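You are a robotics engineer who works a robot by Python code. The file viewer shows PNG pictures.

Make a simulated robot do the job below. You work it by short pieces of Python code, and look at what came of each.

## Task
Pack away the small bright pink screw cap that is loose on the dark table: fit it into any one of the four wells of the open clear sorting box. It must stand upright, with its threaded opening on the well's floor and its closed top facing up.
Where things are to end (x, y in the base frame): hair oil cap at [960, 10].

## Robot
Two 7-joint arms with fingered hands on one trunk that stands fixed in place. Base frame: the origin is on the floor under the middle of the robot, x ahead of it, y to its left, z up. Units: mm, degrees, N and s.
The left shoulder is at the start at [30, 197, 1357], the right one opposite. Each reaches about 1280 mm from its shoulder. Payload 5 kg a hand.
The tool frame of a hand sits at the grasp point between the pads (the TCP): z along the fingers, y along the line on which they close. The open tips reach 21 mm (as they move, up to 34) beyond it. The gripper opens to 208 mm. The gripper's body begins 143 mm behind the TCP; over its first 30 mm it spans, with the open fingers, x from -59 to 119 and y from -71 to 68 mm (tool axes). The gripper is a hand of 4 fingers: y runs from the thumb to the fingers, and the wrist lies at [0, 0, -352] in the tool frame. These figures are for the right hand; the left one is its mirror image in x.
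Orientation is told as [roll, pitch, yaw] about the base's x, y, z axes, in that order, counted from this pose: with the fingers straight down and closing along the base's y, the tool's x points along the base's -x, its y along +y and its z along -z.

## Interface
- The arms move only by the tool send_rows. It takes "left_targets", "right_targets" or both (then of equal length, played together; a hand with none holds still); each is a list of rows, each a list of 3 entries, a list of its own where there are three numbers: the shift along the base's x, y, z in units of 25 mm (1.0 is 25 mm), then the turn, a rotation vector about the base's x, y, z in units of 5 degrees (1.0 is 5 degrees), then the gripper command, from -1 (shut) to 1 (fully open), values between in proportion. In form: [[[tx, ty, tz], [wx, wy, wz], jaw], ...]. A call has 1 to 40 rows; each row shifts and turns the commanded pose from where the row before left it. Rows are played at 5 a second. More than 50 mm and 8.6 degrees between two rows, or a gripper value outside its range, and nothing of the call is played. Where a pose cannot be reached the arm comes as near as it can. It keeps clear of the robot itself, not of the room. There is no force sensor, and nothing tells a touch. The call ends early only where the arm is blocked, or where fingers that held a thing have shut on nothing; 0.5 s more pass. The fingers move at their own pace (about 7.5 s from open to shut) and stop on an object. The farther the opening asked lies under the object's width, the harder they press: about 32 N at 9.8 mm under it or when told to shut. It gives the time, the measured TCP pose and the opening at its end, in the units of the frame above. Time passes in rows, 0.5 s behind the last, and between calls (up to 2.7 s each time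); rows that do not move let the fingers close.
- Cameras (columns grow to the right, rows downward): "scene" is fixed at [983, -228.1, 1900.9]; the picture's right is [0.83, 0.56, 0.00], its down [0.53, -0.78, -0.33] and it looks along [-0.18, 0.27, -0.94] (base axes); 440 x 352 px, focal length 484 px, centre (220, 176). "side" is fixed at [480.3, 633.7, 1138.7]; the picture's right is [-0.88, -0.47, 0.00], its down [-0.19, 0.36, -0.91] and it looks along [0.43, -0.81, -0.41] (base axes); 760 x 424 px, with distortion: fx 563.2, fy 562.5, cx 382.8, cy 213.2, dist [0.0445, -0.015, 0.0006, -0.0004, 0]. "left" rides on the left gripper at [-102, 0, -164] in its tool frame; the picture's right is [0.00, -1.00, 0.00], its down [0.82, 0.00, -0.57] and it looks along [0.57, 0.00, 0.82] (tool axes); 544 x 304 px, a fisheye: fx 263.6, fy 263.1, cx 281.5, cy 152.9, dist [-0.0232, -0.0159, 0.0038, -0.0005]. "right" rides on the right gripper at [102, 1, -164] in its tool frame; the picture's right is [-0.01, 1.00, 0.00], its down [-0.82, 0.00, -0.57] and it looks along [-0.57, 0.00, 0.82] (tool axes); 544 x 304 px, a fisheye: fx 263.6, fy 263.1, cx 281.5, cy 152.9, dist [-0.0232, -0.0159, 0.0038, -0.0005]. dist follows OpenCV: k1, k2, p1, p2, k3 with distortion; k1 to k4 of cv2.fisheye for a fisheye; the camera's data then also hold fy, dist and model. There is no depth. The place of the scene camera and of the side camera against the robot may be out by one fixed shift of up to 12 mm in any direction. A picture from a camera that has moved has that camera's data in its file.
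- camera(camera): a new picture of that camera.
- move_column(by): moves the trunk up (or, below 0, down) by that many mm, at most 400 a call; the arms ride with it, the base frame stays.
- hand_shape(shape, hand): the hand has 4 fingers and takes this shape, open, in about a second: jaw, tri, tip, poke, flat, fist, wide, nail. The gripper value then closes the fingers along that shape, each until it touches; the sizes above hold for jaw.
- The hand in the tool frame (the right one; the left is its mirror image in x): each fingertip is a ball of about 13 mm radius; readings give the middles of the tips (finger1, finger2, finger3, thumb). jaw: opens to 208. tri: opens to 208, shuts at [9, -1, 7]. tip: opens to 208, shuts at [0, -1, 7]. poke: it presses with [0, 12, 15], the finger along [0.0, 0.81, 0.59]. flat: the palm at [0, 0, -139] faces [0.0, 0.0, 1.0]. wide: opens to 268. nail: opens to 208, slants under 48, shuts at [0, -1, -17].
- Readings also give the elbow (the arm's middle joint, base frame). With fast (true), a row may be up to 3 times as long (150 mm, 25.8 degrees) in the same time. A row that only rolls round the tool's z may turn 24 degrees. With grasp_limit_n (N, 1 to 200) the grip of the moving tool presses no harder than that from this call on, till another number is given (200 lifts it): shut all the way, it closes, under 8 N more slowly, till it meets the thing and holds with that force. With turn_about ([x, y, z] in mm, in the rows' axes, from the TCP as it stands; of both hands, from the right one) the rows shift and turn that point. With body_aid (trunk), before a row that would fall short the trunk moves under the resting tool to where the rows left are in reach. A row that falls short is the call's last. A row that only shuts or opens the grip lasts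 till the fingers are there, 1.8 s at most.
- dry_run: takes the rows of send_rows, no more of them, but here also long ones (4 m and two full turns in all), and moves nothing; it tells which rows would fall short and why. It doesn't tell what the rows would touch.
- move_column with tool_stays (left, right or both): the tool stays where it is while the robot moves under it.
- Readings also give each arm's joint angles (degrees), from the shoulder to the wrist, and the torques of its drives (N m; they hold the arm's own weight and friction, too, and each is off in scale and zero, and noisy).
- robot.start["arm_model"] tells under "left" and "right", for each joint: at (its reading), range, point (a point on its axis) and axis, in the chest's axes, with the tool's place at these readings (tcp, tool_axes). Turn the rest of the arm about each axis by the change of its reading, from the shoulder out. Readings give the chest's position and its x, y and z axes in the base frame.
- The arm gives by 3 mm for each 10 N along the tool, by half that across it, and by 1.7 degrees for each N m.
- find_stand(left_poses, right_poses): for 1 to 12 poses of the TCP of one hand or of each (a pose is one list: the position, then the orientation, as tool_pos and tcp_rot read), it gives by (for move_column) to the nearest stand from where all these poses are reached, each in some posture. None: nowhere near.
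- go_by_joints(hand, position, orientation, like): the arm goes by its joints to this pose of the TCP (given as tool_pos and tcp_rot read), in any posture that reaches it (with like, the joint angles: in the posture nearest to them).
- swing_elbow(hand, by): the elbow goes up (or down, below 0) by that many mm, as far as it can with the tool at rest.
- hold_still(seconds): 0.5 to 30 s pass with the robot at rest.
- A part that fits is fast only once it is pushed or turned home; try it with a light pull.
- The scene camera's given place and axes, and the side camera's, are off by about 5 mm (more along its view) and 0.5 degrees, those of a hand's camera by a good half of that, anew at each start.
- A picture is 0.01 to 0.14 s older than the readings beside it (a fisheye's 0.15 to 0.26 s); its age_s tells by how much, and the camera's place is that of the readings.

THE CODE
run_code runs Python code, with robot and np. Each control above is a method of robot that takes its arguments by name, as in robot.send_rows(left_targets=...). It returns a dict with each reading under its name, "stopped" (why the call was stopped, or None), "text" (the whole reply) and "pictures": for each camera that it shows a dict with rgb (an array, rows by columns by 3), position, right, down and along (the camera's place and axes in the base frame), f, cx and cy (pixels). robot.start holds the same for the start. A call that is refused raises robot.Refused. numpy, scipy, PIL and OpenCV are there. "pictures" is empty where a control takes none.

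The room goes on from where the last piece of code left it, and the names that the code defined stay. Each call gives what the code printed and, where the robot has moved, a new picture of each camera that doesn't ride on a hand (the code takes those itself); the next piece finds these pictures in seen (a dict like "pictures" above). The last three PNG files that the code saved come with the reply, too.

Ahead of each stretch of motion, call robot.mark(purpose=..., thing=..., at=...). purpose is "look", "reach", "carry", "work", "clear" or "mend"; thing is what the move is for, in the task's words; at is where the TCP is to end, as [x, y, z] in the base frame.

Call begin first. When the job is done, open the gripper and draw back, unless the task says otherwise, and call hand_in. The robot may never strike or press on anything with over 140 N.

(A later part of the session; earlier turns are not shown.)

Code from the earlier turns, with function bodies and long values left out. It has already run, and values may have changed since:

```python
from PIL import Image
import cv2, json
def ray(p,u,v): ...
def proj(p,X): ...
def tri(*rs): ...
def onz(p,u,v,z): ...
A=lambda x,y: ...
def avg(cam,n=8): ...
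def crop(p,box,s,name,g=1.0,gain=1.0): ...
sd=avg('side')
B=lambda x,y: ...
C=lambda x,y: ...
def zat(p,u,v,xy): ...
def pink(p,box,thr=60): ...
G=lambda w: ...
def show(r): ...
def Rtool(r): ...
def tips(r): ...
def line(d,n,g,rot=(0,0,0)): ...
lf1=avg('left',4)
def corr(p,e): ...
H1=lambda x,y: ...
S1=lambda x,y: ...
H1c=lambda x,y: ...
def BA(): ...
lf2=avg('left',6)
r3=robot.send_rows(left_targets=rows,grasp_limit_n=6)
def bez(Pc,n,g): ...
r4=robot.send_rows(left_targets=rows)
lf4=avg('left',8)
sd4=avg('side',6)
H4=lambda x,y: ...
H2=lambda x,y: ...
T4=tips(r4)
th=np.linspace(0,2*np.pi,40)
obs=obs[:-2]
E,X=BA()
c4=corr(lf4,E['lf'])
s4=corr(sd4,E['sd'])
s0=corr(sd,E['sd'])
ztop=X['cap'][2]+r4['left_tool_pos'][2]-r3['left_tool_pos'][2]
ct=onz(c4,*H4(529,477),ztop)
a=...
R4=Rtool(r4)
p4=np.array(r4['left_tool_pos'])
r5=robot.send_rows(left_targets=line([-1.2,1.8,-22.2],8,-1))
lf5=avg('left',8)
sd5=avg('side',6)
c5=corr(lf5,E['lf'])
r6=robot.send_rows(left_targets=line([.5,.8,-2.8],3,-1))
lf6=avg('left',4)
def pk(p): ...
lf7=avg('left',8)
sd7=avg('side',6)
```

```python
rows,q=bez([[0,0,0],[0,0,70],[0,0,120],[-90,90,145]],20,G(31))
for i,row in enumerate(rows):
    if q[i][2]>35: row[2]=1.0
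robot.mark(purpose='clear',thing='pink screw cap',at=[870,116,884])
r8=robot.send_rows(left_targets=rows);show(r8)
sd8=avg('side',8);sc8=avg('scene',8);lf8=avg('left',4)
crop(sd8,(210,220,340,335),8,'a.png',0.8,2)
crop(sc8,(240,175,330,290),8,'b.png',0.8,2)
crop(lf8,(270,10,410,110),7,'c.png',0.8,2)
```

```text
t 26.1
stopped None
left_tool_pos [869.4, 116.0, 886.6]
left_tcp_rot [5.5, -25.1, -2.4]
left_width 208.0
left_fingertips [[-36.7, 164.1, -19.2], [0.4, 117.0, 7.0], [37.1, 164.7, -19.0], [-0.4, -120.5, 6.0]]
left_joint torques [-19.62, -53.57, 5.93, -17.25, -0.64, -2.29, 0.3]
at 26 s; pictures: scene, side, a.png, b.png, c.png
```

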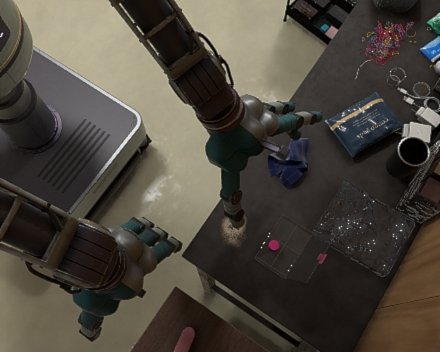

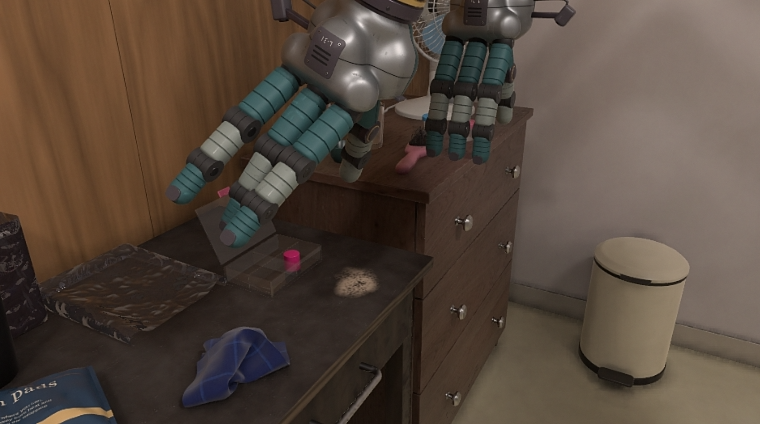

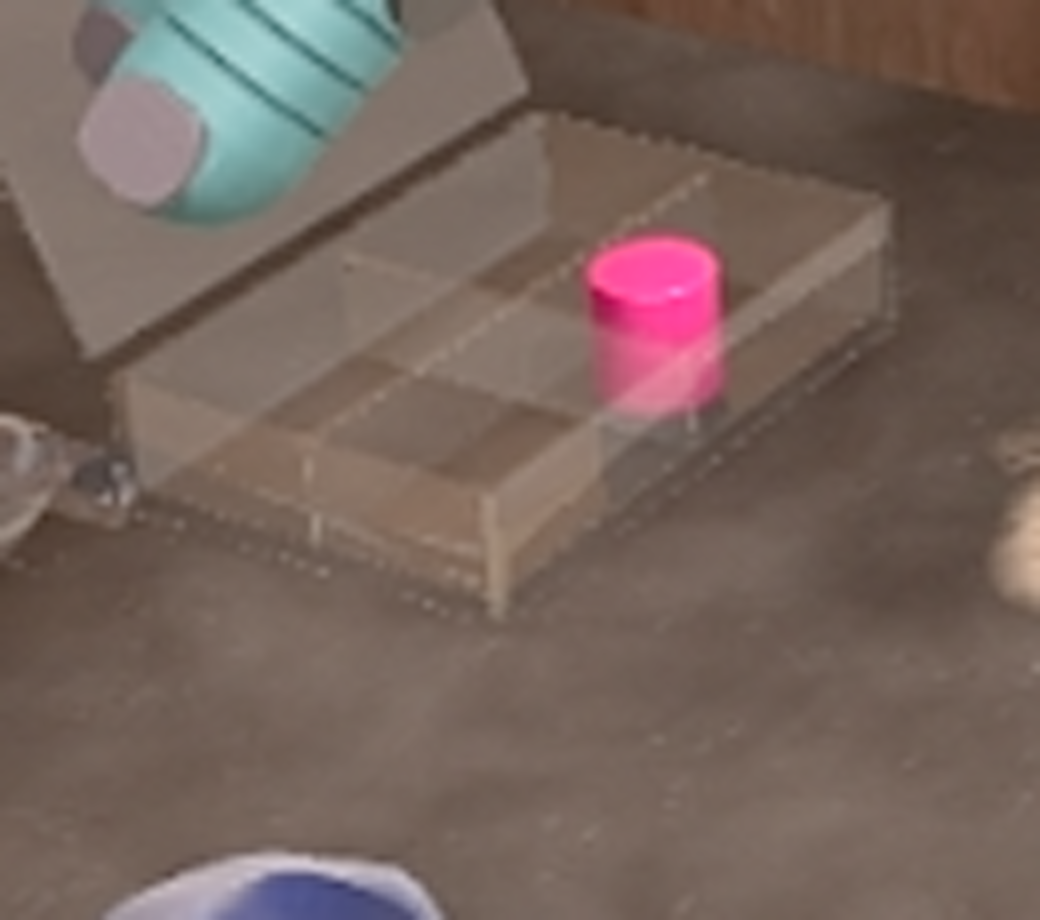

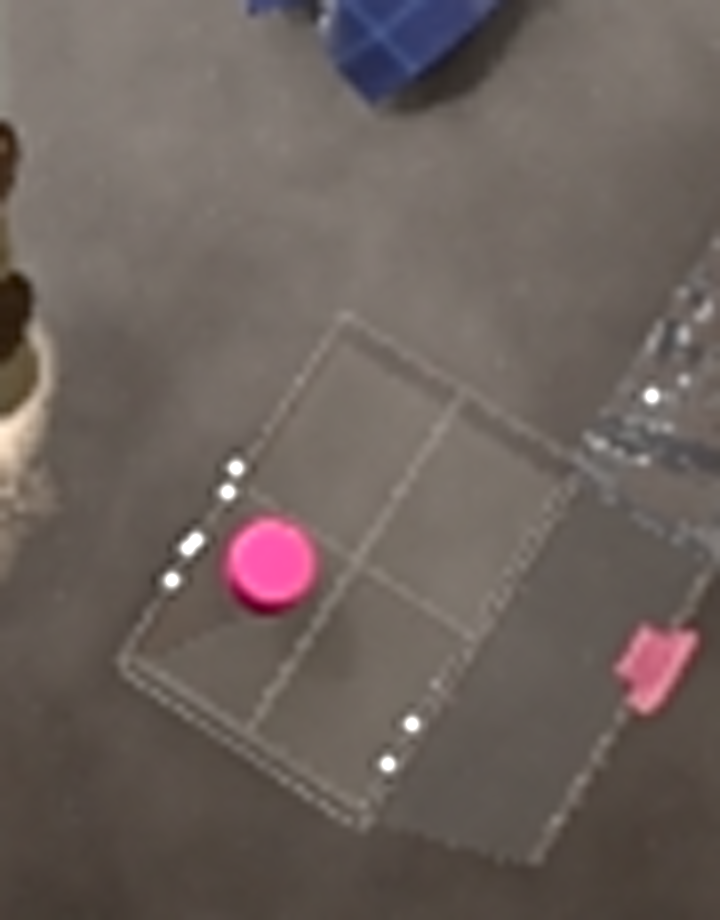

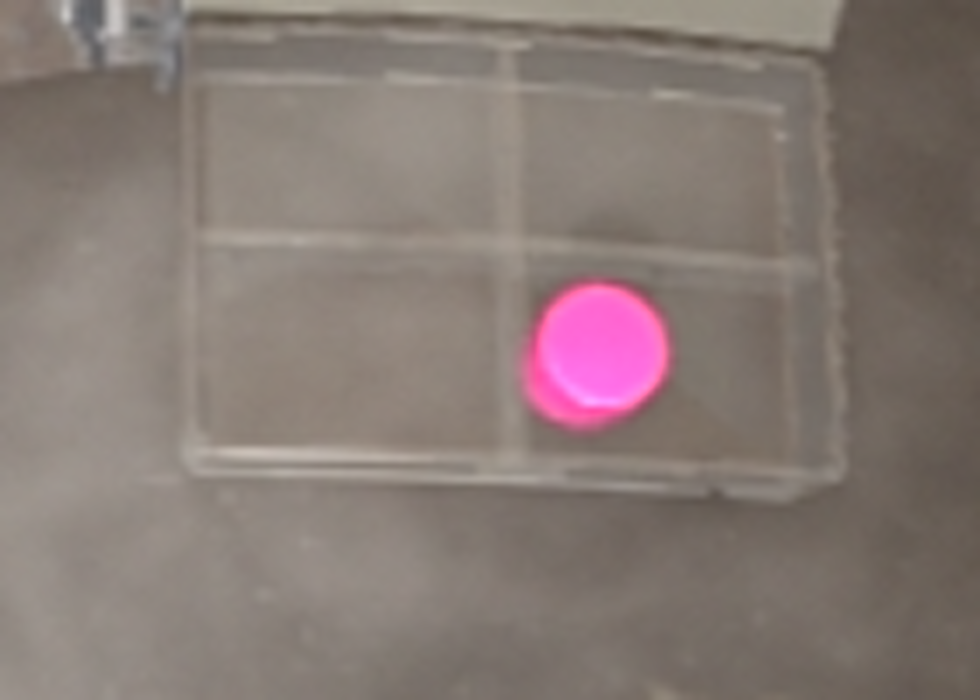

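```python
s8=corr(sd8,E['sd']);l8=corr(lf8,E['lf'])
top=tri(ray(s8,*B(653,269)),ray(corr(sc8,E['sc']),*C(271,560)),ray(l8,270+603/7,10+347/7));print(top)
print(tri(ray(s8,*B(659,386)),ray(l8,270+584/7,10+370/7)))
```

```text
(array([961.7,  24.5, 730.8]), [1.0, 1.3, 1.8])
(array([960.7,  25.5, 706.7]), [1.2, 1.2])
at 26 s; pictures: none, as the robot has not moved
```

Request:
hand_in()

```text
Handed in.
```

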